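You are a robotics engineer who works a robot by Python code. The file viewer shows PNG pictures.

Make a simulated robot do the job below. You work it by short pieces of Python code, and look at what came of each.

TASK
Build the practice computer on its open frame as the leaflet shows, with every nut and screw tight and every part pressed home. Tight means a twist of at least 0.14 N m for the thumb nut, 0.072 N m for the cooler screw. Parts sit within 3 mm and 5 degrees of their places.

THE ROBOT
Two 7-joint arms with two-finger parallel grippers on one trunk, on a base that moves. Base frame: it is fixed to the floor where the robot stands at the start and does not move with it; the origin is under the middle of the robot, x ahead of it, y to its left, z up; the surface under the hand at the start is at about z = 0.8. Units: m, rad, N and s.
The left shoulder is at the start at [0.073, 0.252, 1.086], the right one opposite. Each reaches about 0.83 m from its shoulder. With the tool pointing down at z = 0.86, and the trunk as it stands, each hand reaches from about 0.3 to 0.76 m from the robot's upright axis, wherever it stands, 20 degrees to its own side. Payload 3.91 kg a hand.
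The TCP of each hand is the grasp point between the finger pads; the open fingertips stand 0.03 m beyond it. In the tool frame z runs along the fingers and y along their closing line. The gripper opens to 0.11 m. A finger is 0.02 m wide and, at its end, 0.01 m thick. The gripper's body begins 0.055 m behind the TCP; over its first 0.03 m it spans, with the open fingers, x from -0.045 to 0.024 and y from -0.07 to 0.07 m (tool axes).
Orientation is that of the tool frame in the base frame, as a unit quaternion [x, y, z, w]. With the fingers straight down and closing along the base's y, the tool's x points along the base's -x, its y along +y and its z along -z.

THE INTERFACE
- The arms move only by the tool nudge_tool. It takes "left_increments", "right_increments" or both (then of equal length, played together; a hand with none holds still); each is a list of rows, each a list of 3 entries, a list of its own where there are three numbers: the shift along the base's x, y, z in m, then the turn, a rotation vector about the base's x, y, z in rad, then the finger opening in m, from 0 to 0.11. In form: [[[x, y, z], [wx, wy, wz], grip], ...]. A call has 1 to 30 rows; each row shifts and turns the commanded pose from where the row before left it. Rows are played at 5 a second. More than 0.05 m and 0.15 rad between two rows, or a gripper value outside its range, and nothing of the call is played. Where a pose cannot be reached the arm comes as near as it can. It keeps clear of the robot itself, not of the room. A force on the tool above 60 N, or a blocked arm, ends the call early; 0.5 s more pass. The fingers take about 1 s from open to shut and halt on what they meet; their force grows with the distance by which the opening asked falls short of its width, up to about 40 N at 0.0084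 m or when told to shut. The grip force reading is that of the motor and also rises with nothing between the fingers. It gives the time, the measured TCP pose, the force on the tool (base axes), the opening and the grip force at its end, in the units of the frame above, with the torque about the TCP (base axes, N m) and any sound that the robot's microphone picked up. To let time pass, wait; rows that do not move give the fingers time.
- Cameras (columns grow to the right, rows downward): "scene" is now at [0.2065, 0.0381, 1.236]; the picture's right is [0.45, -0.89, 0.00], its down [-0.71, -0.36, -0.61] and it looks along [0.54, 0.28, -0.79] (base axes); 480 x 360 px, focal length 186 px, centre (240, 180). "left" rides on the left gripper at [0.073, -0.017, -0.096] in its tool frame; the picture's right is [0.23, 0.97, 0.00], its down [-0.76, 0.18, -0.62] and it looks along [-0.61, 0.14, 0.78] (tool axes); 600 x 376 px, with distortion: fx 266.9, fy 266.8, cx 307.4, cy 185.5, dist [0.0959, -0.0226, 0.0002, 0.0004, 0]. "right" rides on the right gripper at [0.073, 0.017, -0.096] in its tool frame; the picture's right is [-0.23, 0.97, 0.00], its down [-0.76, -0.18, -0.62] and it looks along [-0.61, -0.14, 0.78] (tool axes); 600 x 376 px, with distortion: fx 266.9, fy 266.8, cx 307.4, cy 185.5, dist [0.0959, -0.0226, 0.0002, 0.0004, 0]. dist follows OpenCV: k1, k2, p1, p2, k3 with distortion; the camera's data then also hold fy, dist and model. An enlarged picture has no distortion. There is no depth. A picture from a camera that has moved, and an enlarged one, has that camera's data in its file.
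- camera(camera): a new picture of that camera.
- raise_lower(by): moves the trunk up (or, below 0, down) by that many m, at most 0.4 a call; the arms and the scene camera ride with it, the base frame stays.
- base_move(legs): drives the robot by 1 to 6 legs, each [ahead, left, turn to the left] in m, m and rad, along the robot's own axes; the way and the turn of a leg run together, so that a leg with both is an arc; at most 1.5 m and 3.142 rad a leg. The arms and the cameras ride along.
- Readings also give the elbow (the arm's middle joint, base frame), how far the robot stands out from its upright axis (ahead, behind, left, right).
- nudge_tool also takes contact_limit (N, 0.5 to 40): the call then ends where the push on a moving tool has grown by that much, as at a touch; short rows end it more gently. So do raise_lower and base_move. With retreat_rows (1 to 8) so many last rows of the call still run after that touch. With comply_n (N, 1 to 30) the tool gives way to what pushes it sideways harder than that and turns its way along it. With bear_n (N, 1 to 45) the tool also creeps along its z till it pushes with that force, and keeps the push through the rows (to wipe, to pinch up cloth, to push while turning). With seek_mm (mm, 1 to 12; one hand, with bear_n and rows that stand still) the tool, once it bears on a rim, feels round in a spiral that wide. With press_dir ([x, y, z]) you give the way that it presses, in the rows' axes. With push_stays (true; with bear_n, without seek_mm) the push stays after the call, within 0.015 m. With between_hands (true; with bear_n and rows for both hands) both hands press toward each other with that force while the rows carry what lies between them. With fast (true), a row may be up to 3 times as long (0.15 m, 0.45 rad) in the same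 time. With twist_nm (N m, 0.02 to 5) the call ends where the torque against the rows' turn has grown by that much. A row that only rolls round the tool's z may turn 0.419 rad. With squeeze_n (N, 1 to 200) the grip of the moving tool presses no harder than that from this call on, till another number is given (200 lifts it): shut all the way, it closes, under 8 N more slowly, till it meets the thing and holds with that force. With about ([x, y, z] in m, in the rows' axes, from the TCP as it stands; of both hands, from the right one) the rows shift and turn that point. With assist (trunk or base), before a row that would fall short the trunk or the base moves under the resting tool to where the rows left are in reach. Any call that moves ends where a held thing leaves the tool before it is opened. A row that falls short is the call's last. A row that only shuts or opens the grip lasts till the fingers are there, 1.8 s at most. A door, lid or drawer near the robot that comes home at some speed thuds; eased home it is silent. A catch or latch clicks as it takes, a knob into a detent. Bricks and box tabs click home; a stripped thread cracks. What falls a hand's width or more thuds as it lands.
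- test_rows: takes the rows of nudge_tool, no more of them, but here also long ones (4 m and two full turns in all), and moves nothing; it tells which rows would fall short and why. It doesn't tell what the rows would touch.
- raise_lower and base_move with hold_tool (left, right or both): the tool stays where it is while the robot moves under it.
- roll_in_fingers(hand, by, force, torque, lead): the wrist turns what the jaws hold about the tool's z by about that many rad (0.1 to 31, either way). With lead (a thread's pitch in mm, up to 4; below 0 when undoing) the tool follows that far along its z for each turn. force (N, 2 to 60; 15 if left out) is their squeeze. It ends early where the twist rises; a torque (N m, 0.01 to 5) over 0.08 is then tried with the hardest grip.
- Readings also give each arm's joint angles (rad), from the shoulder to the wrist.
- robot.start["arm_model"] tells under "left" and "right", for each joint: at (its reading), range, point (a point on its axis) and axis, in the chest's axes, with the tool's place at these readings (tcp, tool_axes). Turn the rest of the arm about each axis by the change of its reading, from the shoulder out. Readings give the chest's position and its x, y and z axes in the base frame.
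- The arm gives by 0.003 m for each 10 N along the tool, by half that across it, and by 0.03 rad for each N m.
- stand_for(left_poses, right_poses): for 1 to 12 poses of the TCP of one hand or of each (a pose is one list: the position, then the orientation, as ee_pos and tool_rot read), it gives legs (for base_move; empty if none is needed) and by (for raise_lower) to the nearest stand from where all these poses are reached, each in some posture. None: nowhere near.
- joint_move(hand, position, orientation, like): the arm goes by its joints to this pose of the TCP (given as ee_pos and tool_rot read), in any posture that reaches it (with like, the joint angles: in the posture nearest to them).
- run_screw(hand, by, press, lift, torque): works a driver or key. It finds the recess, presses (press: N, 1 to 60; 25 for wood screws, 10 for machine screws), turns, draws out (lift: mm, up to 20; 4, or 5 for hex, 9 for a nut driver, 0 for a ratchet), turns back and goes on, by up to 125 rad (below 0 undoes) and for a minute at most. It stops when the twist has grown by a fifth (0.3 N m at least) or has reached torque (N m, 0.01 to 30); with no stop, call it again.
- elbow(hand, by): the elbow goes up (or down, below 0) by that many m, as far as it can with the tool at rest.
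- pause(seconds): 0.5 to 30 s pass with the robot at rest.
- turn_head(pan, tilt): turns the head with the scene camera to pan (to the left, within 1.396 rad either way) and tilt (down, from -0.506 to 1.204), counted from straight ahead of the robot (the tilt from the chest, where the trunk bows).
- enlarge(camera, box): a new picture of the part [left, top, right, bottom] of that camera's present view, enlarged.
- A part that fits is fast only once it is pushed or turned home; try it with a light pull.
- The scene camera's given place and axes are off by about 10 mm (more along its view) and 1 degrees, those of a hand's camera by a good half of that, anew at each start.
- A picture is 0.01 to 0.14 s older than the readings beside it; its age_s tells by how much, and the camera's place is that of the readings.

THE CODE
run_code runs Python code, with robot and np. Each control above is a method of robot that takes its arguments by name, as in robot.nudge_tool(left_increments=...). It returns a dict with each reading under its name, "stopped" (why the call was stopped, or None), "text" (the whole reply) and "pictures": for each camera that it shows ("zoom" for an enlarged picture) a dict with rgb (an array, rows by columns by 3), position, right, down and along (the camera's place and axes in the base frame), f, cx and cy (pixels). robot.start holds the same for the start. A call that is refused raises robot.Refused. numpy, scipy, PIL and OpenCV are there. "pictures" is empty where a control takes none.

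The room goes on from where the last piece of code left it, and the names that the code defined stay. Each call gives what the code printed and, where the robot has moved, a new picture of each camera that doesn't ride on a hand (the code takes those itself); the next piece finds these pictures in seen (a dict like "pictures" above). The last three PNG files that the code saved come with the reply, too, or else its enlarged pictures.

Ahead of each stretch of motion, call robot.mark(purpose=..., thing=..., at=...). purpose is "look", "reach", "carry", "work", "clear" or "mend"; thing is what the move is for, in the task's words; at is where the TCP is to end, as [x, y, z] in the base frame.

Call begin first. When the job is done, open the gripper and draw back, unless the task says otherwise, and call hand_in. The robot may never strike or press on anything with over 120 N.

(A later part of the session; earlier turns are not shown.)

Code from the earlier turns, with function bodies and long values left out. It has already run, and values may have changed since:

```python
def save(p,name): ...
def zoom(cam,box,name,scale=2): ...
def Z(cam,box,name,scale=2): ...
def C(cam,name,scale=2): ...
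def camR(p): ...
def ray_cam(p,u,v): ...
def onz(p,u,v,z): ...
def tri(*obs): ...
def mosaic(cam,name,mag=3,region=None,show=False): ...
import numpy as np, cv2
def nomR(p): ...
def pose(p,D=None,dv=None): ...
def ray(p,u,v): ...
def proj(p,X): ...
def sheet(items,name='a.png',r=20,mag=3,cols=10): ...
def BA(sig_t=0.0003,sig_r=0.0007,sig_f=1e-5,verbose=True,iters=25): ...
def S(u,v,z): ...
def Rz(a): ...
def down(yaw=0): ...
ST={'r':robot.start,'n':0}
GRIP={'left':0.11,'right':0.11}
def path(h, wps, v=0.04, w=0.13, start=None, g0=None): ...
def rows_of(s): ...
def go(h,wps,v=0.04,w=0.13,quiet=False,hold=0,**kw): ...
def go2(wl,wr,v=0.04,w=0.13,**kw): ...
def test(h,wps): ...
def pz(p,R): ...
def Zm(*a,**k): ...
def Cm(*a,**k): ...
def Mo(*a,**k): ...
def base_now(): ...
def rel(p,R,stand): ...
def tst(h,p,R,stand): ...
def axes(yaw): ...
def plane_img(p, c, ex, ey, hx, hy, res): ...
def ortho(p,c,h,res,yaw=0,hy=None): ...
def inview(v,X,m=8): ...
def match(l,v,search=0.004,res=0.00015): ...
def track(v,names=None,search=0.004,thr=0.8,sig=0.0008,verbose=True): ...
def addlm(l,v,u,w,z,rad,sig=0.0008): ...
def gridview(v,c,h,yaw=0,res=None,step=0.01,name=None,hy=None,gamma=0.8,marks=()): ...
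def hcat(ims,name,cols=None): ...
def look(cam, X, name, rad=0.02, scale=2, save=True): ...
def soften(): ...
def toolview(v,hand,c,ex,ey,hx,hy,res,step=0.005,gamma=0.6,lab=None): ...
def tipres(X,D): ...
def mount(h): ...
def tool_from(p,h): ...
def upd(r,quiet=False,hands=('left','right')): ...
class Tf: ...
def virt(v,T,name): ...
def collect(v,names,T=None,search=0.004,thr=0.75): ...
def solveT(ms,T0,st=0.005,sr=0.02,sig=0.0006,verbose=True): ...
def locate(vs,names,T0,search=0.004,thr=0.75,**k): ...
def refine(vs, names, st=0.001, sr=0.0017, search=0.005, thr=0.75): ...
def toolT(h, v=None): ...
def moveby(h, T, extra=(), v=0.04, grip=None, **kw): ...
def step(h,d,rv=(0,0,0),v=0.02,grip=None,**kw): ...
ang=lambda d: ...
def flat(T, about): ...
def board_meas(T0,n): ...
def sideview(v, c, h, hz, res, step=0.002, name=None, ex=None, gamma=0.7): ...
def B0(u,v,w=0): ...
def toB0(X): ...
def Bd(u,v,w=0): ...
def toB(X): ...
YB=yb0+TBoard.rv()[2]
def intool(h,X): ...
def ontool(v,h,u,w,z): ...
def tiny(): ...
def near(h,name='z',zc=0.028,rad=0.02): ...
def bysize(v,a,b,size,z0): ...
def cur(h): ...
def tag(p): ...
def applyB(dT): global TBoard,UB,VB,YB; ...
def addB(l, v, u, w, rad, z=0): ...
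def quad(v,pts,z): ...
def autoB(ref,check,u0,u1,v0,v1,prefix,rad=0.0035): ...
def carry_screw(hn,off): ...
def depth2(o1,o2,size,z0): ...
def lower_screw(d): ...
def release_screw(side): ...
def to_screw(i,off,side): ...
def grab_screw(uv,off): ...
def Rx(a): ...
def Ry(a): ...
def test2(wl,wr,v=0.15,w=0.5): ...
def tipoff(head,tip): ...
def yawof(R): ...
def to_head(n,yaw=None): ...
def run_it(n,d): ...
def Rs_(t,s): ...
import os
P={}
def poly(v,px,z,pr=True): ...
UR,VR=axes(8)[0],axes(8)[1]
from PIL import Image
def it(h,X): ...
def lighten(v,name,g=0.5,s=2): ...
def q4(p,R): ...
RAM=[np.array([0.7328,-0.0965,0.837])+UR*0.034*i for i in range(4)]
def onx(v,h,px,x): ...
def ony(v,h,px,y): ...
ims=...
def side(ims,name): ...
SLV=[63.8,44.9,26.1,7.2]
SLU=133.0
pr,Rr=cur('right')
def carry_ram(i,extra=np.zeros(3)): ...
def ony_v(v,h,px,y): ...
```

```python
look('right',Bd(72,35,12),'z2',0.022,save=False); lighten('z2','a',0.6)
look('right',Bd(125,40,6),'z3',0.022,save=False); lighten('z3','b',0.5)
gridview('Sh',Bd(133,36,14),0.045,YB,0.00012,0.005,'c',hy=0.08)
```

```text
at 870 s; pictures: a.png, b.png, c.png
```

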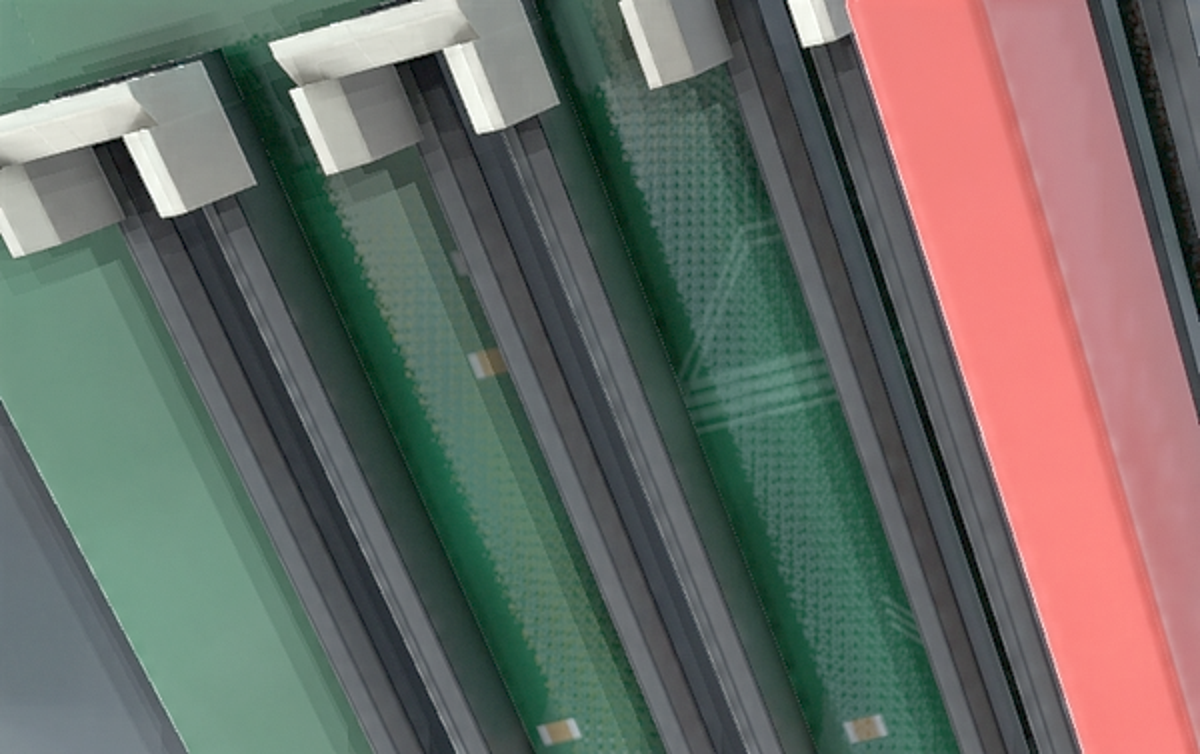

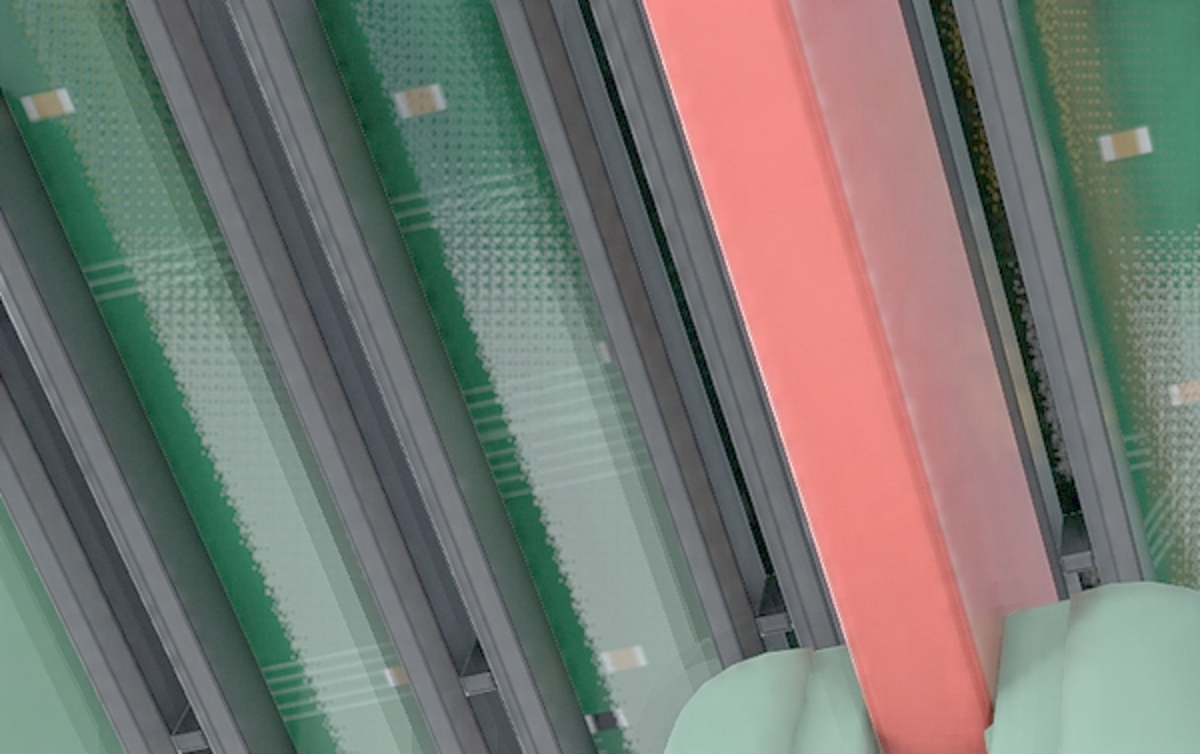

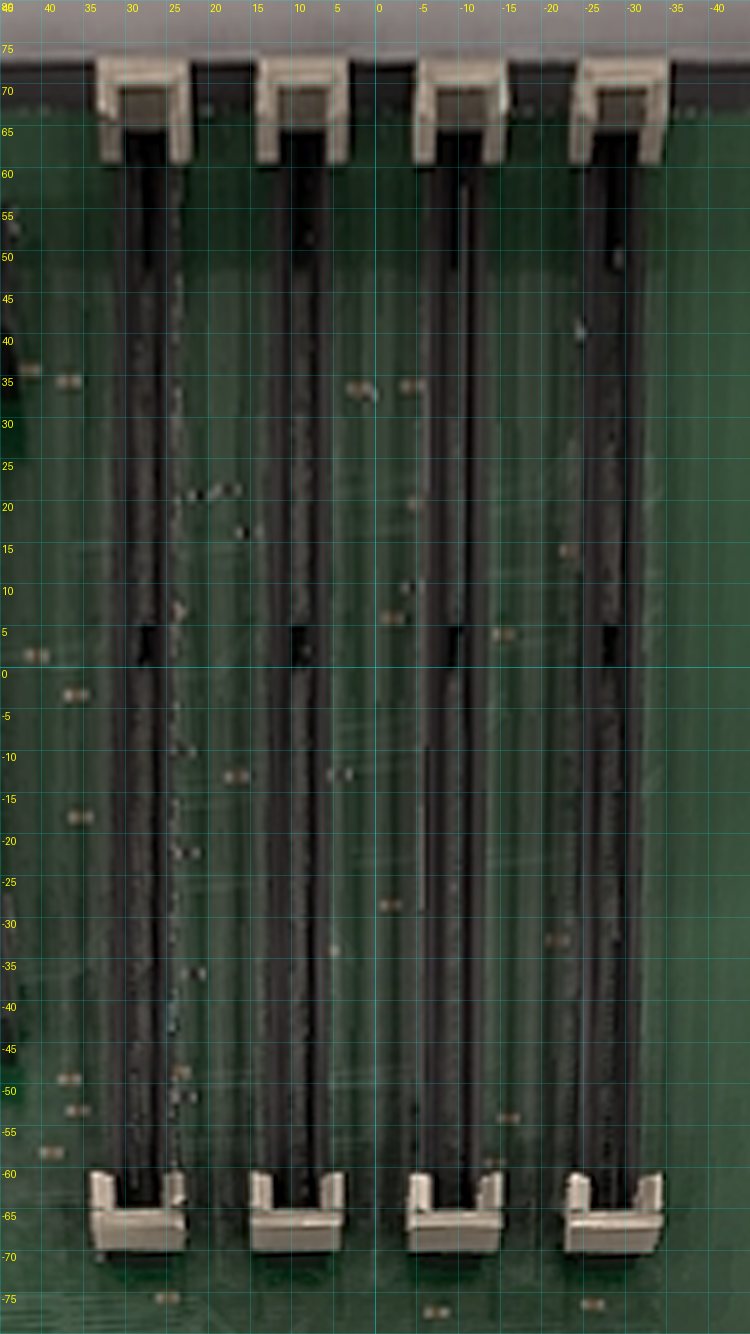

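```python
def itz(v,h,px,z): return (toolT(h).inv()(ontool(v,h,*px,z))*1000).round(2)
for z in (0.073,0.075,0.077):
    print('key',z,[itz('z3','right',q,z) for q in [(190,741),(479,683),(775,624),(1076,562)]])
for z in (0.059,0.061,0.063):
    print('cheekL',z,[itz('z2','right',q,z) for q in [(15,257),(327,175),(650,89)]],'R',[itz('z2','right',q,z) for q in [(188,212),(504,127)]])
    print('  wall',[itz('z2','right',q,z) for q in [(127,82),(270,43),(0,167),(290,89),(124,134),(442,48)]])
print('stick',[itz('z2','right',q,0.0225) for q in [(849,10),(1072,750),(1185,750),(985,10)]],[itz('z3','right',q,0.0225) for q in [(645,3),(880,750),(790,3),(975,690)]])
print('stick bottom',[ony('z3','right',q,0.0027) for q in [(900,3),(1057,600)]])
print('slot1 edges',[itz('z3','right',q,0.0735) for q in [(1017,3),(1150,575),(955,3),(1095,570),(932,3),(1062,510)]])
print('slot2 edges',[itz('z3','right',q,0.0735) for q in [(495,3),(722,665),(580,3),(592,3),(760,575),(773,572)]])
print('slot3 edges',[itz('z3','right',q,0.0735) for q in [(128,3),(432,750),(271,3),(573,750)]],[itz('z2','right',q,0.0735) for q in [(416,150),(540,120),(665,750),(783,750)]])
```

```text
key 0.073 [array([ -7.84, -56.51,  73.  ]), array([ -7.88, -37.46,  73.  ]), array([ -7.95, -18.46,  73.  ]), array([-7.89,  0.38, 73.  ])]
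key 0.075 [array([ -8.75, -57.47,  75.  ]), array([ -8.79, -38.19,  75.  ]), array([ -8.86, -18.98,  75.  ]), array([-8.8 ,  0.09, 75.  ])]
key 0.077 [array([ -9.67, -58.42,  77.  ]), array([ -9.71, -38.93,  77.  ]), array([ -9.78, -19.49,  77.  ]), array([-9.72, -0.21, 77.  ])]
cheekL 0.059 [array([ 63.35, -59.7 ,  59.  ]), array([ 63.27, -41.14,  59.  ]), array([ 63.24, -22.57,  59.  ])] R [array([ 63.29, -49.34,  59.  ]), array([ 63.29, -30.87,  59.  ])]
  wall [array([ 69.38, -49.31,  59.  ]), array([ 69.36, -41.08,  59.  ]), array([ 67.34, -58.06,  59.  ]), array([ 67.27, -41.09,  59.  ]), array([ 67.29, -50.74,  59.  ]), array([ 67.25, -32.42,  59.  ])]
cheekL 0.061 [array([ 63.26, -60.79,  61.  ]), array([ 63.18, -41.99,  61.  ]), array([ 63.15, -23.19,  61.  ])] R [array([ 63.19, -50.29,  61.  ]), array([ 63.2 , -31.58,  61.  ])]
  wall [array([ 69.36, -50.26,  61.  ]), array([ 69.34, -41.92,  61.  ]), array([ 67.29, -59.12,  61.  ]), array([ 67.23, -41.94,  61.  ]), array([ 67.25, -51.71,  61.  ]), array([ 67.2 , -33.15,  61.  ])]
cheekL 0.063 [array([ 63.17, -61.87,  63.  ]), array([ 63.08, -42.84,  63.  ]), array([ 63.05, -23.8 ,  63.  ])] R [array([ 63.1 , -51.24,  63.  ]), array([ 63.1, -32.3,  63. ])]
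  wall [array([ 69.35, -51.21,  63.  ]), array([ 69.32, -42.77,  63.  ]), array([ 67.25, -60.18,  63.  ]), array([ 67.19, -42.79,  63.  ]), array([ 67.21, -52.68,  63.  ]), array([ 67.16, -33.89,  63.  ])]
stick [array([65.78, -2.56, 22.5 ]), array([36.19, -3.15, 22.5 ]), array([35.06,  2.03, 22.5 ]), array([64.62,  2.72, 22.5 ])] [array([40.82, -2.65, 22.5 ]), array([ 8.4, -2.8, 22.5]), array([39.65,  2.69, 22.5 ]), array([10.35,  2.06, 22.5 ])]
stick bottom [array([31.9,  2.7, 48.5]), array([ 2.1,  2.7, 47.3])]
slot1 edges [array([23.97,  4.94, 73.5 ]), array([-9.89,  4.47, 73.5 ]), array([24.68,  1.7 , 73.5 ]), array([-8.87,  1.3 , 73.5 ]), array([24.94,  0.49, 73.5 ]), array([-4.7 ,  0.29, 73.5 ])]
slot2 edges [array([ 29.92, -22.38,  73.5 ]), array([-10.13, -22.6 ,  73.5 ]), array([ 28.95, -17.93,  73.5 ]), array([ 28.82, -17.3 ,  73.5 ]), array([ -4.88, -18.51,  73.5 ]), array([ -4.86, -17.69,  73.5 ])]
slot3 edges [array([ 34.11, -41.59,  73.5 ]), array([-11.89, -42.19,  73.5 ]), array([ 32.48, -34.1 ,  73.5 ]), array([-13.77, -33.55,  73.5 ])] [array([ 62.64, -41.59,  73.5 ]), array([ 62.49, -33.87,  73.5 ]), array([ 27.41, -41.79,  73.5 ]), array([ 25.74, -34.09,  73.5 ])]
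at 870 s; pictures: none, as the robot has not moved
```

```python
def campose(v):
    r_=pose(v); return r_
o_,R_=None,None
print(type(pose('z3')),[np.shape(a) for a in pose('z3')])
CIT={}
def setCIT(h,v):
    a,b=pose(v); 
    if np.shape(a)==(3,3): a,b=b,a
    Ti=toolT(h).inv(); CIT[h]=(Ti(a),Ti.R@b if not hasattr(Ti.R,'as_matrix') else Ti.R.as_matrix()@b)
setCIT('right','z3'); print(CIT)
def rt(v,h,px):
    a,b=pose(v)
    if np.shape(a)==(3,3): a,b=b,a
    o,d=ray(v,*px); return CIT[h][0],CIT[h][1]@(b.T@d)
def tz(v,h,px,z,ax=2):
    o,d=rt(v,h,px); return ((o+d*(z*1e-3-o[ax])/d[ax])*1000).round(2)
print(tz('z3','right',(1076,562),73.3), tz('Rg','right',(764,610),40.5), tz('Rg','right',(890,236),65.3,1), tz('z','right',(1122,162),65.3,1))
print(tz('Rg','right',(1092,191),99.3,1),tz('Rg','right',(1062,174),99.3,1),tz('Rg','right',(873,215),65.3,1),tz('z','right',(1090,127),65.3,1))
```

```text
<class 'tuple'> [(3,), (3, 3)]
{'right': (array([ 0.0707,  0.0255, -0.0985]), array([[-0.2127, -0.7622, -0.6113],
       [ 0.9771, -0.1661, -0.1328],
       [-0.0003, -0.6256,  0.7801]]))}
[-8.02  0.34 73.3 ] [-66.31  33.89  40.5 ] [13.66 65.3  48.92] [15.01 65.3  31.56]
[14.37 99.3  48.06] [14.21 99.3  59.77] [13.81 65.3  60.78] [14.75 65.3  44.34]
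at 870 s; pictures: none, as the robot has not moved
```

```python
look('scene',Bd(70,60,25),'zs',0.01,save=False); lighten('zs','b',0.7)
Zm('right',(215,0,275,38),'z4'); lighten('z4','a',0.8); tiny(); lighten('zs','b',0.7); lighten('z4','a',0.8)
```

```text
at 870 s; pictures: tiny.png, b.png, a.png
```

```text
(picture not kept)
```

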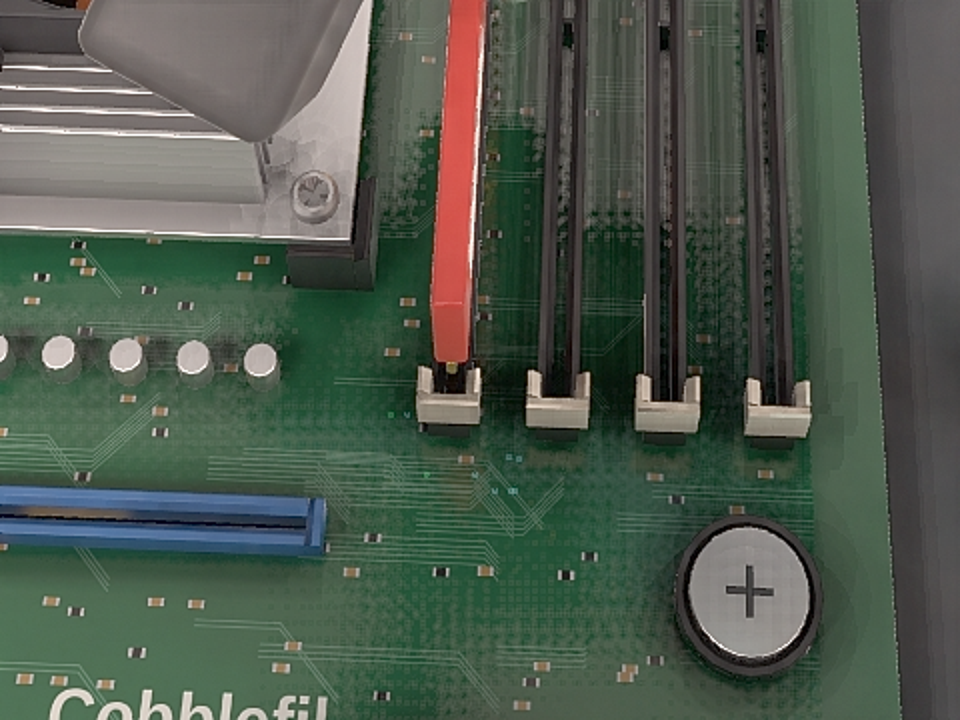

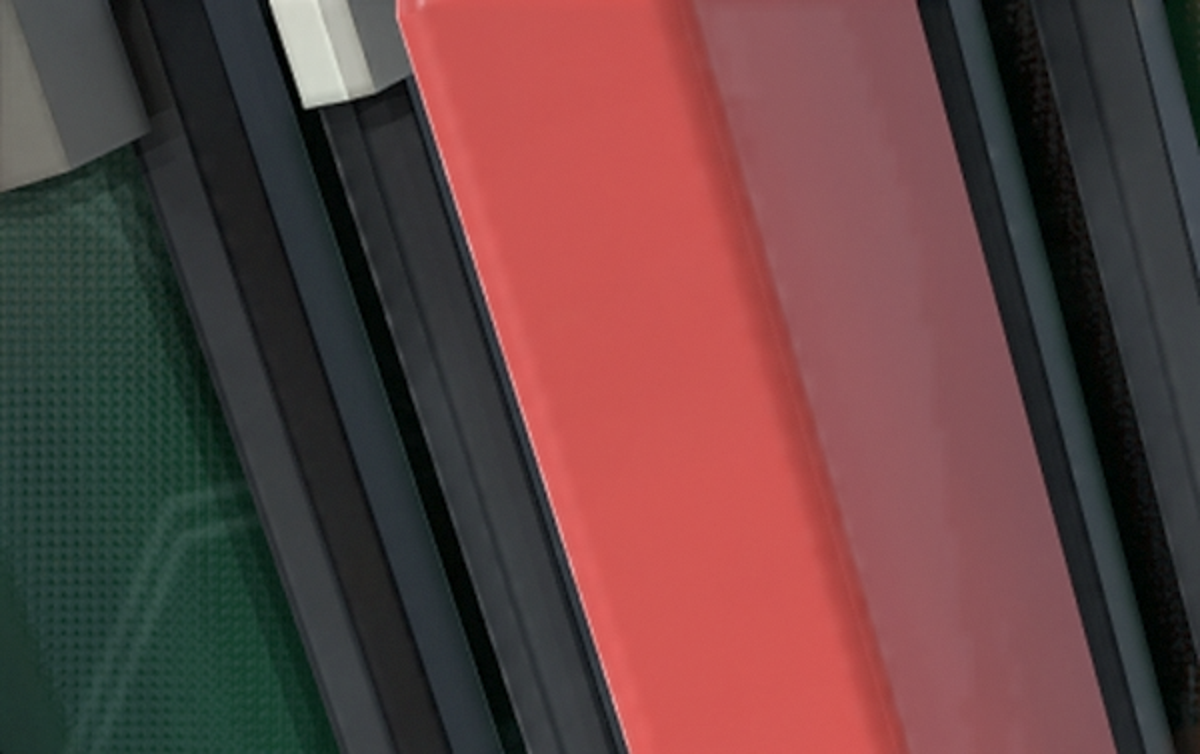

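```python
print(tz('z4','right',(398,12),22.5),tz('z4','right',(415,0),22.5))
print('top',itz('zs','right',(448,302),0.0225),'hs',itz('zs','right',(451,362),0.048),'gold',itz('zs','right',(452,373),0.0535))
print('cheek',[itz('zs','right',q,0.063) for q in [(424,368),(476,369),(534,372),(585,374)]],'wall',itz('zs','right',(449,394),0.063),itz('zs','right',(449,402),0.063))
print('key',[itz('zs','right',q,0.0733) for q in [(568,24),(664,27),(761,29)]])
sideview('Sh',RAM[0]-0.0027*UR-[0,0,0.015],0.075,0.025,0.00012,0.005,'a',ex=-VR)
```

```text
[66.04 -2.58 22.5 ] [66.14 -2.2  22.5 ]
top [65.91 -0.66 22.5 ] hs [66.7  -0.63 48.  ] gold [66.67 -0.68 53.5 ]
cheek [array([62.9,  4.6, 63. ]), array([62.75, -4.42, 63.  ]), array([ 62.91, -14.48,  63.  ]), array([ 62.93, -23.32,  63.  ])] wall [67.09  0.01 63.  ] [68.41 -0.06 63.  ]
key [array([ -7.31, -18.88,  73.3 ]), array([ -7.36, -37.82,  73.3 ]), array([ -7.63, -56.94,  73.3 ])]
at 870 s; pictures: a.png
```

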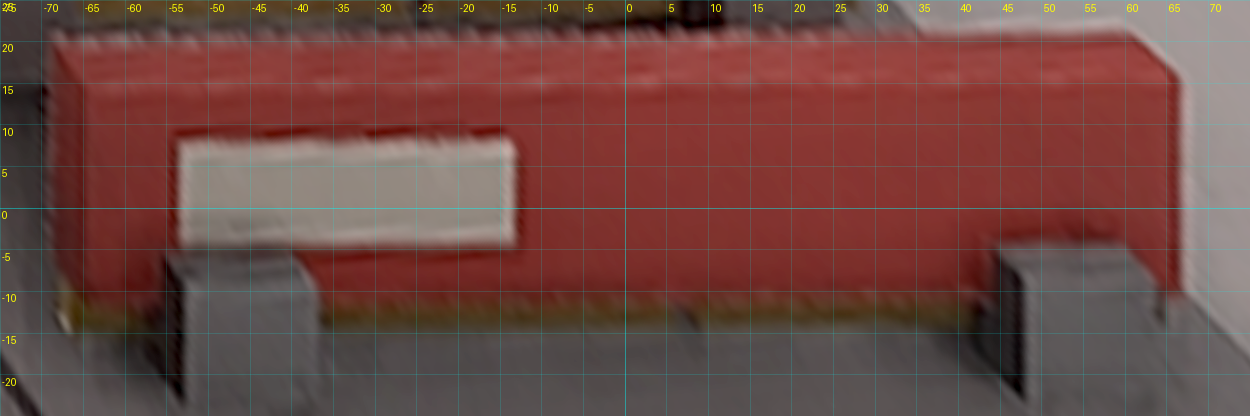

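```python
def lower(h,dx,dy,free,tot,thing,lim=4,rz=0,v2=0.003):
    p_,R_=cur(h); d_=R_.apply([dx*1e-3,dy*1e-3,0])
    robot.mark(purpose='carry',thing=thing,at=(p_+d_-[0,0,tot*1e-3]).tolist())
    Rn=Rz(rz)*R_ if rz else None
    go(h,[(p_+d_-[0,0,free*1e-3],Rn,None,0.004),(p_+d_-[0,0,tot*1e-3],None,None,v2)],contact_limit=lim)
    print('went down',round((p_[2]-cur(h)[0][2])*1000,1))
lower('right',-0.4,0.55,6,27,'memory stick')
look('right',Bd(125,50,6),'z3',0.022,save=False); lighten('z3','a',0.5)
look('scene',Bd(70,60,25),'zs',0.01,save=False); lighten('zs','b',0.7)
```

```text
t=872.0 stopped=stopped in row 6 (right hand): the force on the tool changed by as much as was asked; the commanded pose now lies on the row's line, as far along as the tool got
 right p=[0.5053 0.272  0.8907] rv=[ 0.23  0.19 10.41] w=0.0041 ff=39.6 F=[ 0.2  0.5 -1.3] M=[ 0.05 -0.02 -0.01]
 >> stopped in row 6 (right hand): the force on the tool changed by as much as was asked; the commanded pose now lies on the row's line, as far along as the tool got
 err [-1.2 -0.1 14.1] [ 0.25  0.16 -0.03]
went down 12.9
at 872 s; pictures: scene, a.png, b.png
```

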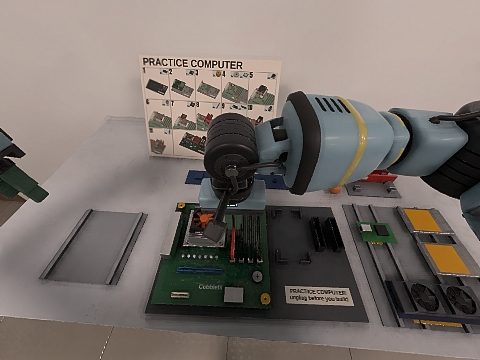

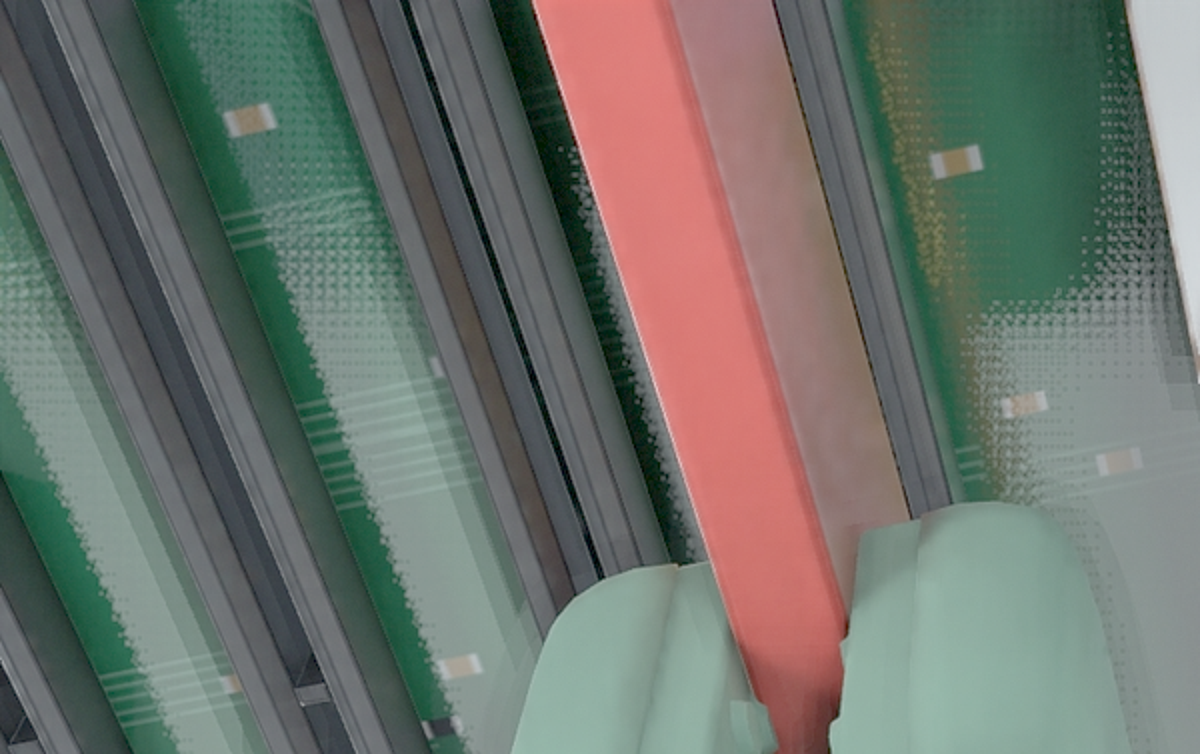

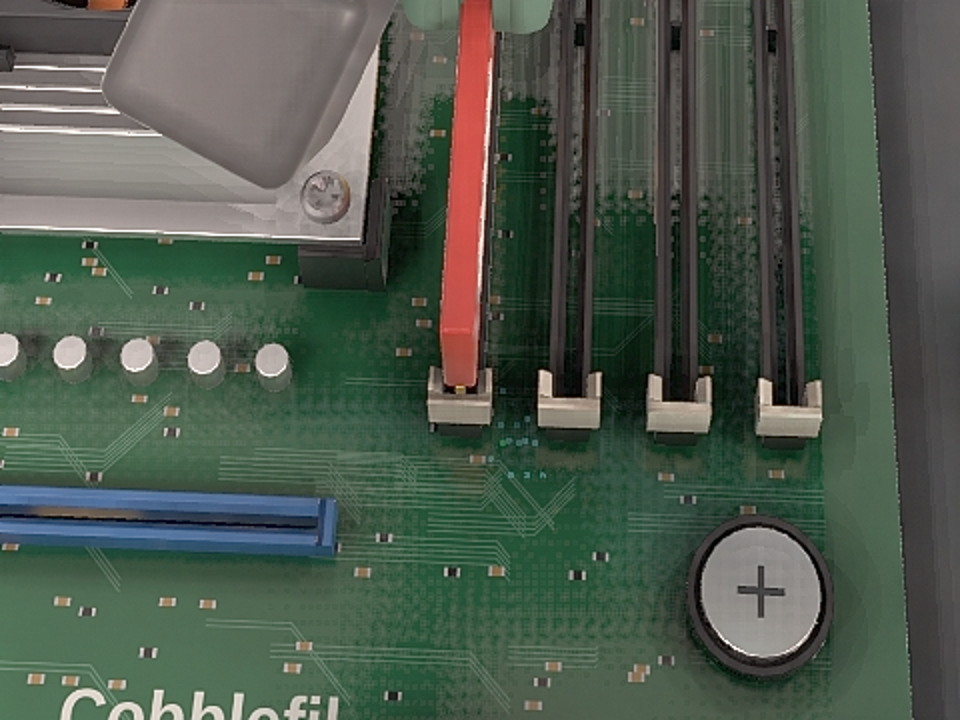

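```python
for z in (59,60,61,62): print(z,tz('z3','right',(312,694),z), 'slot2 L/R',tz('z3','right',(313,3),z),tz('z3','right',(548,632),z),tz('z3','right',(461,3),z),tz('z3','right',(668,562),z),'s1 R',tz('z3','right',(838,3),z),tz('z3','right',(962,500),z))
print('stick',[tz('z3','right',q,22.5) for q in [(535,3),(748,680),(670,3),(840,625)]])
print('top',itz('zs','right',(458,329),0.0225),'hs',itz('zs','right',(459,386),0.048))
print('cheek',[itz('zs','right',q,0.0502) for q in [(435,368),(487,369),(545,372),(596,374)]],'wall',itz('zs','right',(460,394),0.0502))
```

```text
59 [ -7.01 -37.66  59.  ] slot2 L/R [ 31.75 -22.5   59.  ] [ -6.04 -22.2   59.  ] [ 30.1  -14.92  59.  ] [ -3.12 -13.77  59.  ] s1 R [25.9   4.38 59.  ] [-2.96  4.19 59.  ]
60 [ -7.51 -38.06  60.  ] slot2 L/R [ 31.5  -22.81  60.  ] [ -6.53 -22.5   60.  ] [ 29.84 -15.18  60.  ] [ -3.59 -14.02  60.  ] s1 R [25.61  4.24 60.  ] [-3.43  4.05 60.  ]
61 [ -8.   -38.46  61.  ] slot2 L/R [ 31.26 -23.11  61.  ] [ -7.01 -22.8   61.  ] [ 29.59 -15.44  61.  ] [ -4.06 -14.27  61.  ] s1 R [25.33  4.11 61.  ] [-3.89  3.92 61.  ]
62 [ -8.5  -38.86  62.  ] slot2 L/R [ 31.01 -23.42  62.  ] [ -7.5  -23.11  62.  ] [ 29.33 -15.7   62.  ] [ -4.53 -14.52  62.  ] s1 R [25.04  3.97 62.  ] [-4.36  3.78 62.  ]
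stick [array([38.88, -2.64, 22.5 ]), array([ 7.36, -2.78, 22.5 ]), array([37.72,  2.67, 22.5 ]), array([ 9.22,  2.18, 22.5 ])]
top [64.96 -0.89 22.5 ] hs [65.69 -0.63 48.  ]
cheek [array([62.12,  3.78, 50.2 ]), array([61.96, -5.23, 50.2 ]), array([ 62.09, -15.29,  50.2 ]), array([ 62.1 , -24.12,  50.2 ])] wall [66.3 -0.8 50.2]
at 872 s; pictures: none, as the robot has not moved
```

```python
def bear(h,n,rows=8,thing='',dz=0.005,**kw):
    p_,R_=cur(h); robot.mark(purpose='work',thing=thing,at=(p_-[0,0,dz]).tolist())
    r_=upd(robot.nudge_tool(**{h+'_increments':[[[0,0,0],[0,0,0],GRIP[h]]]*rows},bear_n=n,**kw),hands=(h,))
    print('moved',((cur(h)[0]-p_)*1000).round(1)); return r_
print(GRIP)
bear('right',12,8,'memory stick',0.012)
look('right',Bd(125,50,6),'z3',0.022,save=False); lighten('z3','a',0.5)
look('scene',Bd(70,60,25),'zs',0.01,save=False); lighten('zs','b',0.7)
```

```text
{'left': 0.045, 'right': 0.0}
t=873.7 stopped=None
 right p=[0.5056 0.2727 0.8856] rv=[ 0.18 -0.14 10.4 ] w=0.0041 ff=39.9 F=[-0.1 -1.1 11.1] M=[-0.06  0.05 -0.03]
 >> left_mean force: [0.1, -0.1, 0.0] | right_mean force: [0.07, -0.65, 8.2]
moved [ 0.3  0.7 -5.1]
at 874 s; pictures: scene, a.png, b.png
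```

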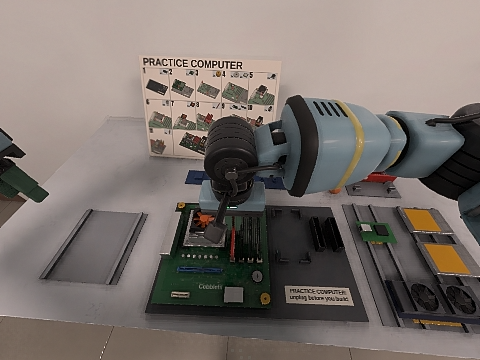

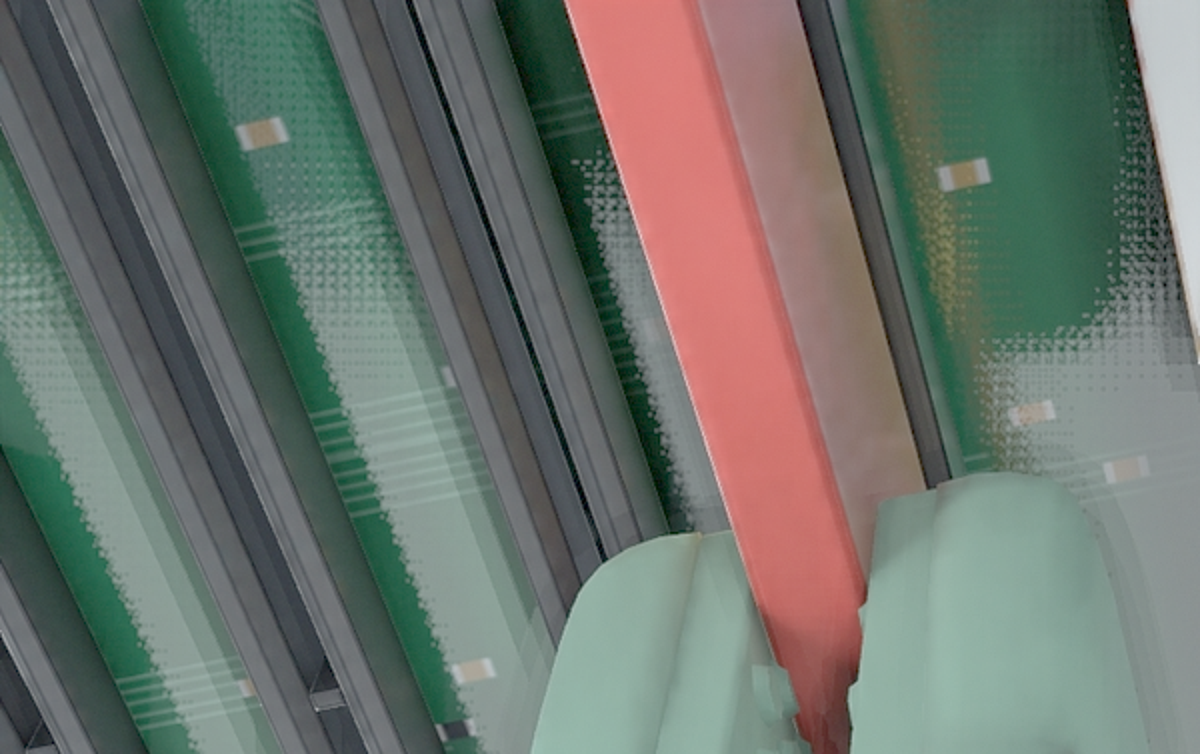

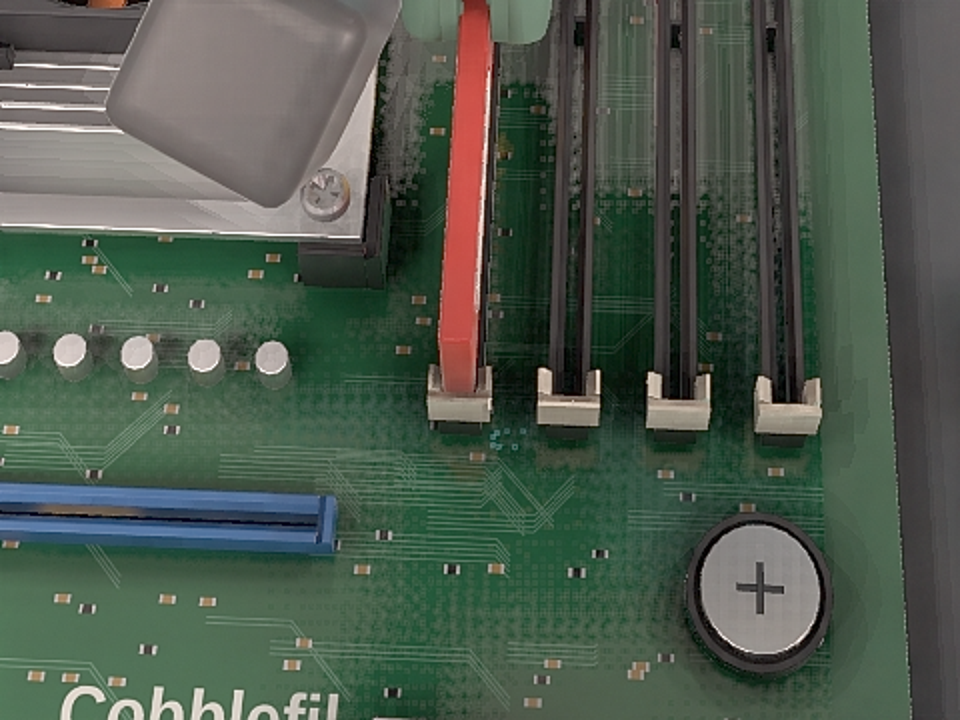

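```python
for z in (54,55,56): print(z,tz('z3','right',(327,698),z), 'slot2 L',tz('z3','right',(318,3),z),tz('z3','right',(558,645),z),'groove',tz('z3','right',(409,3),z),'R',tz('z3','right',(469,3),z),'s1 R',tz('z3','right',(833,3),z),tz('z3','right',(951,478),z))
print('stick',[tz('z3','right',q,22.5) for q in [(566,3),(768,630),(700,3),(864,600)]])
print('hs bottom',[tz('z3','right',q,2.7,1) for q in [(797,3),(925,488)]])
```

```text
54 [ -6.89 -37.82  54.  ] slot2 L [ 32.62 -22.75  54.  ] [ -6.39 -22.71  54.  ] groove [ 31.61 -18.08  54.  ] R [ 30.94 -15.    54.  ] s1 R [26.87  3.66 54.  ] [-0.75  3.29 54.  ]
55 [ -7.4  -38.24  55.  ] slot2 L [ 32.37 -23.06  55.  ] [ -6.9  -23.02  55.  ] groove [ 31.35 -18.37  55.  ] R [ 30.67 -15.27  55.  ] s1 R [26.58  3.51 55.  ] [-1.22  3.15 55.  ]
56 [ -7.9  -38.66  56.  ] slot2 L [ 32.12 -23.38  56.  ] [ -7.4  -23.34  56.  ] groove [ 31.09 -18.65  56.  ] R [ 30.41 -15.54  56.  ] s1 R [26.3   3.37 56.  ] [-1.69  3.   56.  ]
stick [array([38.29, -2.68, 22.5 ]), array([ 8.16, -2.6 , 22.5 ]), array([37.11,  2.77, 22.5 ]), array([ 8.74,  2.33, 22.5 ])]
hs bottom [array([28.9 ,  2.7 , 48.29]), array([ 2.1 ,  2.7 , 47.31])]
at 874 s; pictures: none, as the robot has not moved
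```

```python
bear('right',25,8,'memory stick',0.005)
look('right',Bd(125,50,6),'z3',0.022,save=False); lighten('z3','a',0.5)
look('scene',Bd(70,60,25),'zs',0.01,save=False); lighten('zs','b',0.7)
```

```text
t=875.5 stopped=None
 right p=[0.5059 0.2722 0.8802] rv=[ 0.14  0.06 10.44] w=0.0041 ff=39.7 F=[-0.5 -2.9 24.8] M=[-0.19  0.19 -0.04]
 >> left_mean force: [-0.19, -0.05, -0.01] | right_mean force: [0.01, -2.35, 20.23] | heard: snap
moved [ 0.3 -0.5 -5.5]
at 876 s; pictures: scene, a.png, b.png
```

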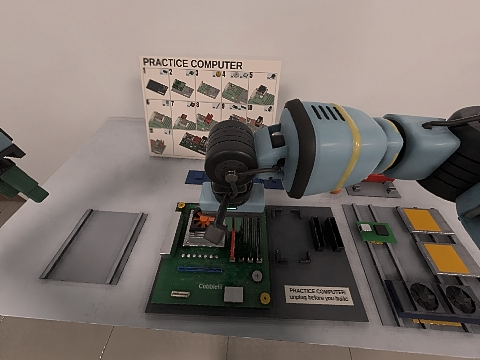

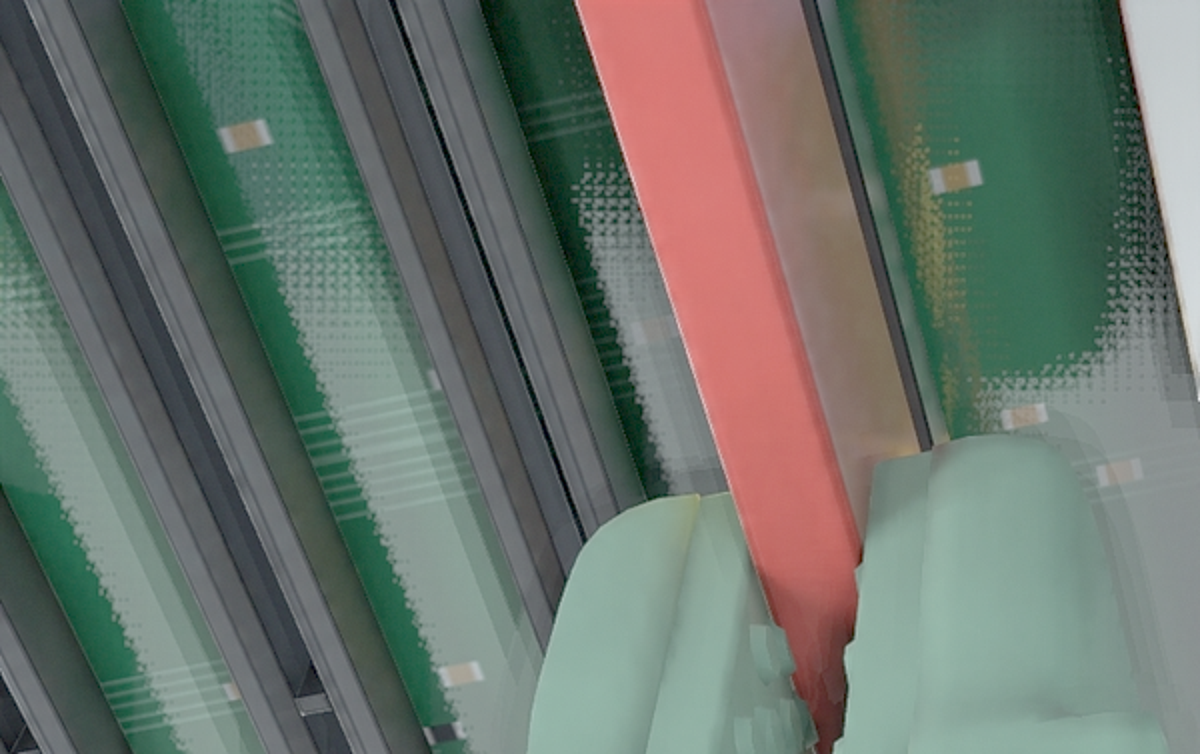

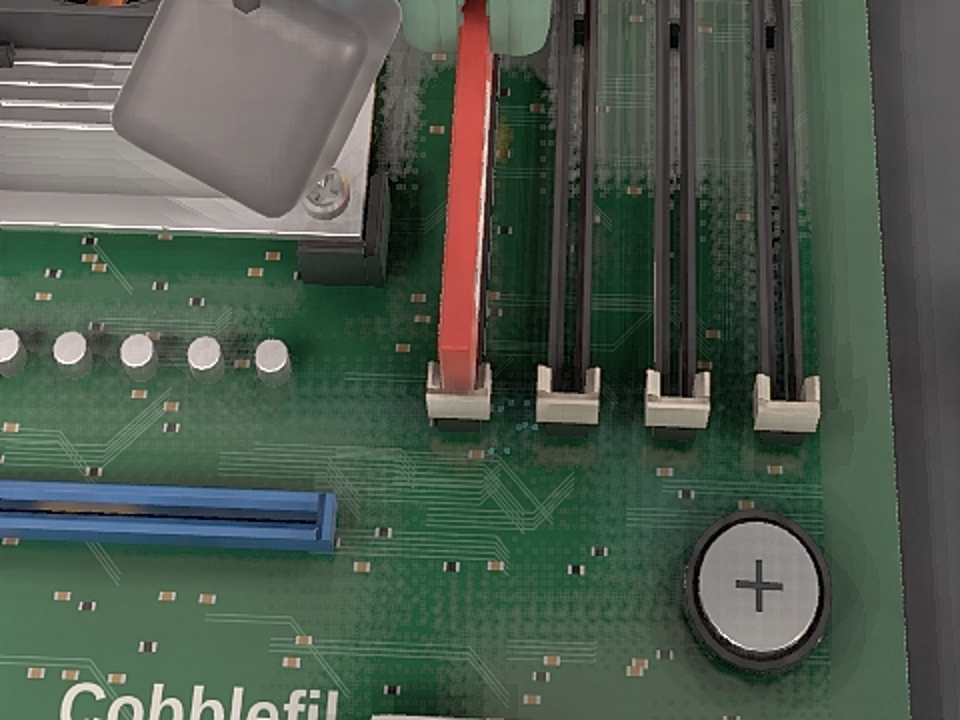

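```python
def ease(h,thing,pull=2.5):
    p_,R_=cur(h); F=np.array(ST['r'][h+'_wrist_force']); robot.mark(purpose='work',thing=thing,at=p_.tolist())
    zt=R_.apply([0,0,1]); Fw=F-np.array([0,0,-pull]); d_=0.00015*Fw+0.00015*zt*(zt@Fw)
    step(h,d_,v=0.003,hold=2); print('moved',((cur(h)[0]-p_)*1000).round(1))
    return abs(cur(h)[0][2]-p_[2])<0.0015
def to_ram(i):
    p_,R_=cur('right'); hov=RAM[i]+[0,0,0.039]
    robot.mark(purpose='clear',thing='memory stick',at=(p_+[0,0,0.03]).tolist())
    go('right',[(p_+[0,0,0.0002],None,0.0085,0.0001),(p_+[0,0,0.02],None,0.0085,0.01)],quiet=True)
    wr=[(p_+[0.02,-0.03,0.06],down(0),0.014),((p_+hov)/2*[1,1,0]+[0,0,0.95],down(-40),0.02),(hov+[-0.005,0.008,0.025],down(-80),0.02),(hov,down(-82),0.02,0.012)]
    t=test('right',wr); print(t)
    if not t.startswith('every'): return
    robot.mark(purpose='reach',thing='memory stick',at=(hov-[0,0,0.018]).tolist())
    go('right',wr)
    Mo('right','Rg',3,region=(100,0,500,260),show=False); tiny()
    Image.fromarray(P['Rg']['rgb']).save('a.png')
if ease('right','memory stick'): to_ram(1); look('scene',Bd(135,45,15),'zs',0.085)
```

```text
t=876.6 stopped=None
 right p=[0.5056 0.2721 0.8803] rv=[ 0.3   0.08 10.43] w=0.0041 ff=39.3 F=[0.  0.8 6.1] M=[ 0.01  0.05 -0.03]
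 >> left_mean force: [0.01, -0.07, -0.04] | right_mean force: [-0.53, 1.46, 6.13]
 err [-0.2  0.4 -8. ] [ 0.16  0.04 -0.01]
moved [-0.3 -0.1  0.2]
every row is in reach
t=882.0 stopped=None
 right p=[ 0.7683 -0.0921  0.8755] rv=[ -0.13  -0.34 -81.88] w=0.0204 ff=0.0 F=[-0.2 -0.1  0.2] M=[-0.03  0.03  0.01]
 err [ 1.8 -0.3 -0.5] [-0.3  -0.16  0.12]
at 882 s; pictures: scene, tiny.png, a.png, zs.png
```

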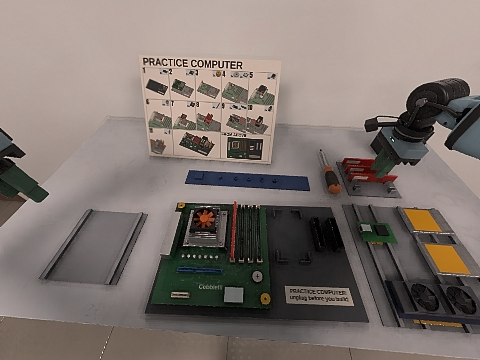

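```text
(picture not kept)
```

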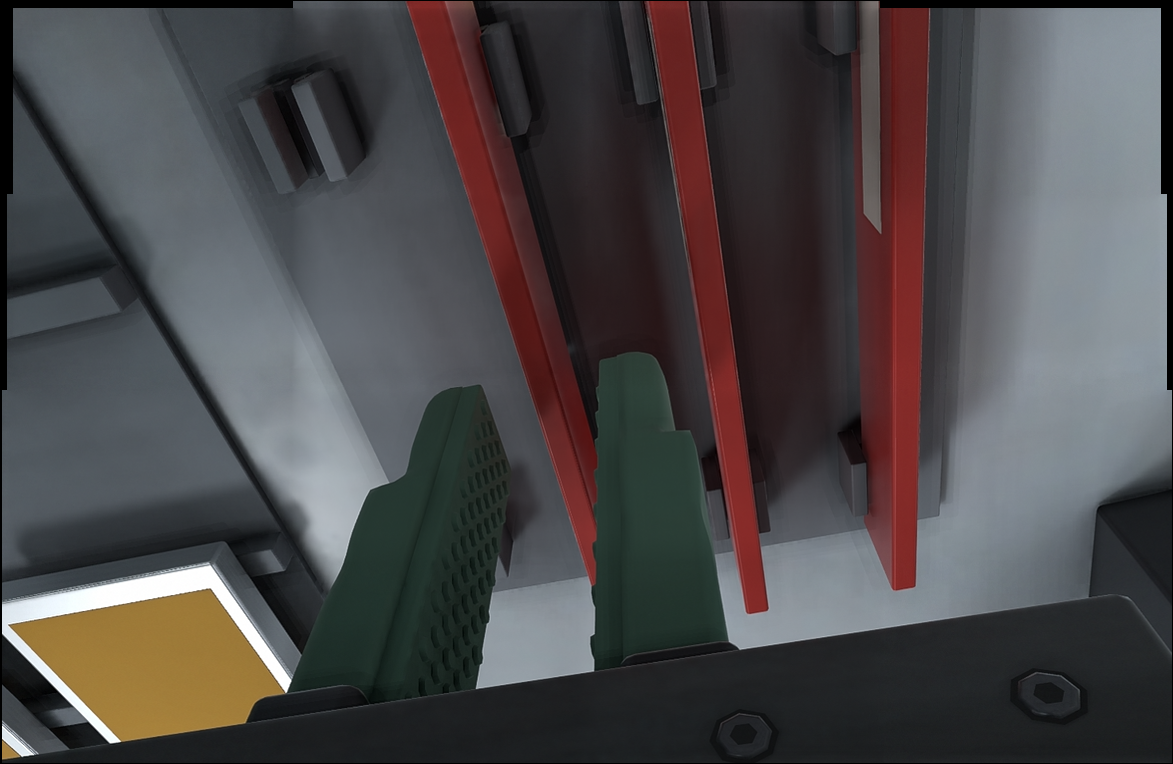

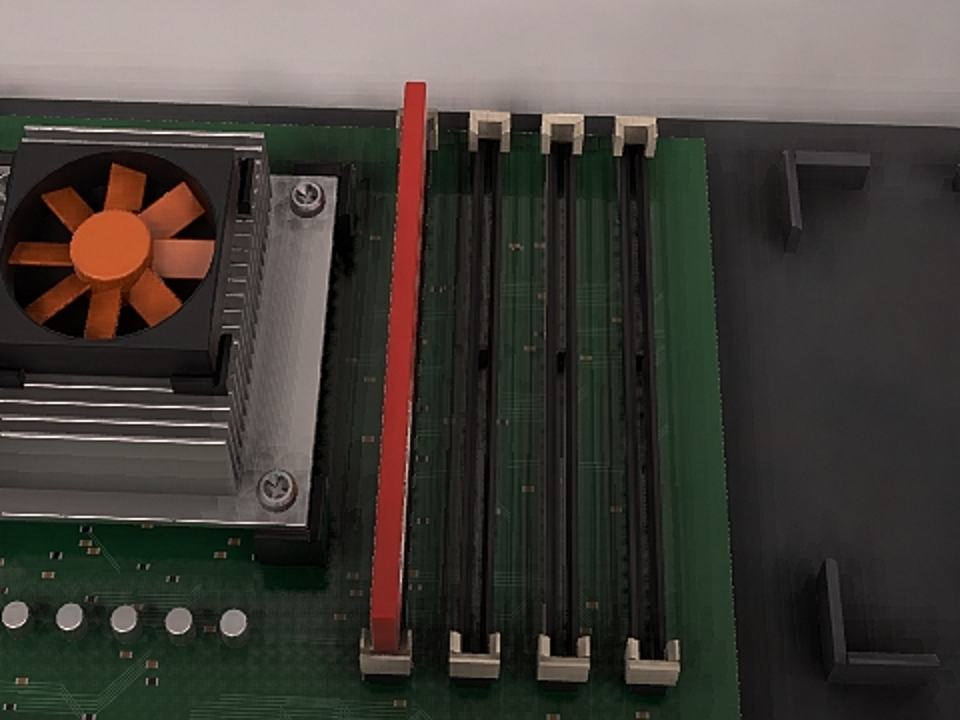

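```python
for z in (39,40): print(z,[tz('Rg','right',q,z) for q in [(758,612),(905,589),(408,3),(445,3),(592,582),(528,380),(557,380)]])
```

```text
39 [array([-65.19,  32.35,  39.  ]), array([-65.08,  66.22,  39.  ]), array([65.59, -4.75, 39.  ]), array([64.46,  0.41, 39.  ]), array([-47.59,  -3.89,  39.  ]), array([ 4.71, -4.25, 39.  ]), array([ 3.54,  1.11, 39.  ])]
40 [array([-66.17,  32.4 ,  40.  ]), array([-66.07,  66.52,  40.  ]), array([65.55, -4.97, 40.  ]), array([64.42,  0.23, 40.  ]), array([-48.45,  -4.1 ,  40.  ]), array([ 4.23, -4.47, 40.  ]), array([ 3.05,  0.93, 40.  ])]
at 882 s; pictures: none, as the robot has not moved
```

```python
def grab_ram(dx,dy,dz,rz=0):
    p_,R_=cur('right'); d_=R_.apply([dx*1e-3,dy*1e-3,0])-[0,0,dz*1e-3]
    robot.mark(purpose='reach',thing='memory stick',at=(p_+d_).tolist())
    go('right',[(p_+d_*[1,1,0.4],Rz(rz)*R_,0.018,0.004),(p_+d_,None,0.014,0.005)])
    step('right',[0,0,0],grip=0.0,squeeze_n=200)
    return 0.003<ST['r']['right_width']<0.0055
def ram_pics(i):
    Zm('right',(195,0,285,56),'z4'); look('right',Bd(125,SLV[i]-5,6),'z3',0.022,save=False); look('scene',Bd(70,SLV[i],25),'zs',0.01,save=False)
    lighten('z4','a',0.7); lighten('z3','b',0.5); lighten('zs','c',0.7)
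SLV=[64.6,45.6,26.6,7.6]; SLU=133.6
if grab_ram(0.1,-1.65,17,0.3): carry_ram(1); ram_pics(1)
```

```text
t=883.5 stopped=None
 right p=[ 0.7649 -0.092   0.8578] rv=[ -0.14  -0.33 -81.51] w=0.0140 ff=0.0 F=[ 0.  -0.2 -0.2] M=[0.02 0.03 0.01]
 err [-1.8  0.2 -0.7] [-0.    0.01  0.08]
t=884.1 stopped=None
 right p=[ 0.7651 -0.0914  0.8587] rv=[  0.16   0.05 -81.46] w=0.0043 ff=39.8 F=[-0.1  0.4  0.2] M=[-0.04 -0.02  0.01]
 >> left_mean force: [0.15, -0.01, -0.18] | right_mean force: [-0.15, -0.06, 0.3]
 err [0.3 0.6 0.9] [0.44 0.09 0.05]
every row is in reach
t=888.9 stopped=None
 right p=[0.5097 0.2538 0.9009] rv=[-0.1  -0.35 10.31] w=0.0042 ff=39.9 F=[ 0.6  0.9 -0.2] M=[0.   0.   0.01]
 err [ 0.4  0.5 -1.1] [-0.07 -0.36 -0.26]
at 889 s; pictures: scene, a.png, b.png, c.png
```

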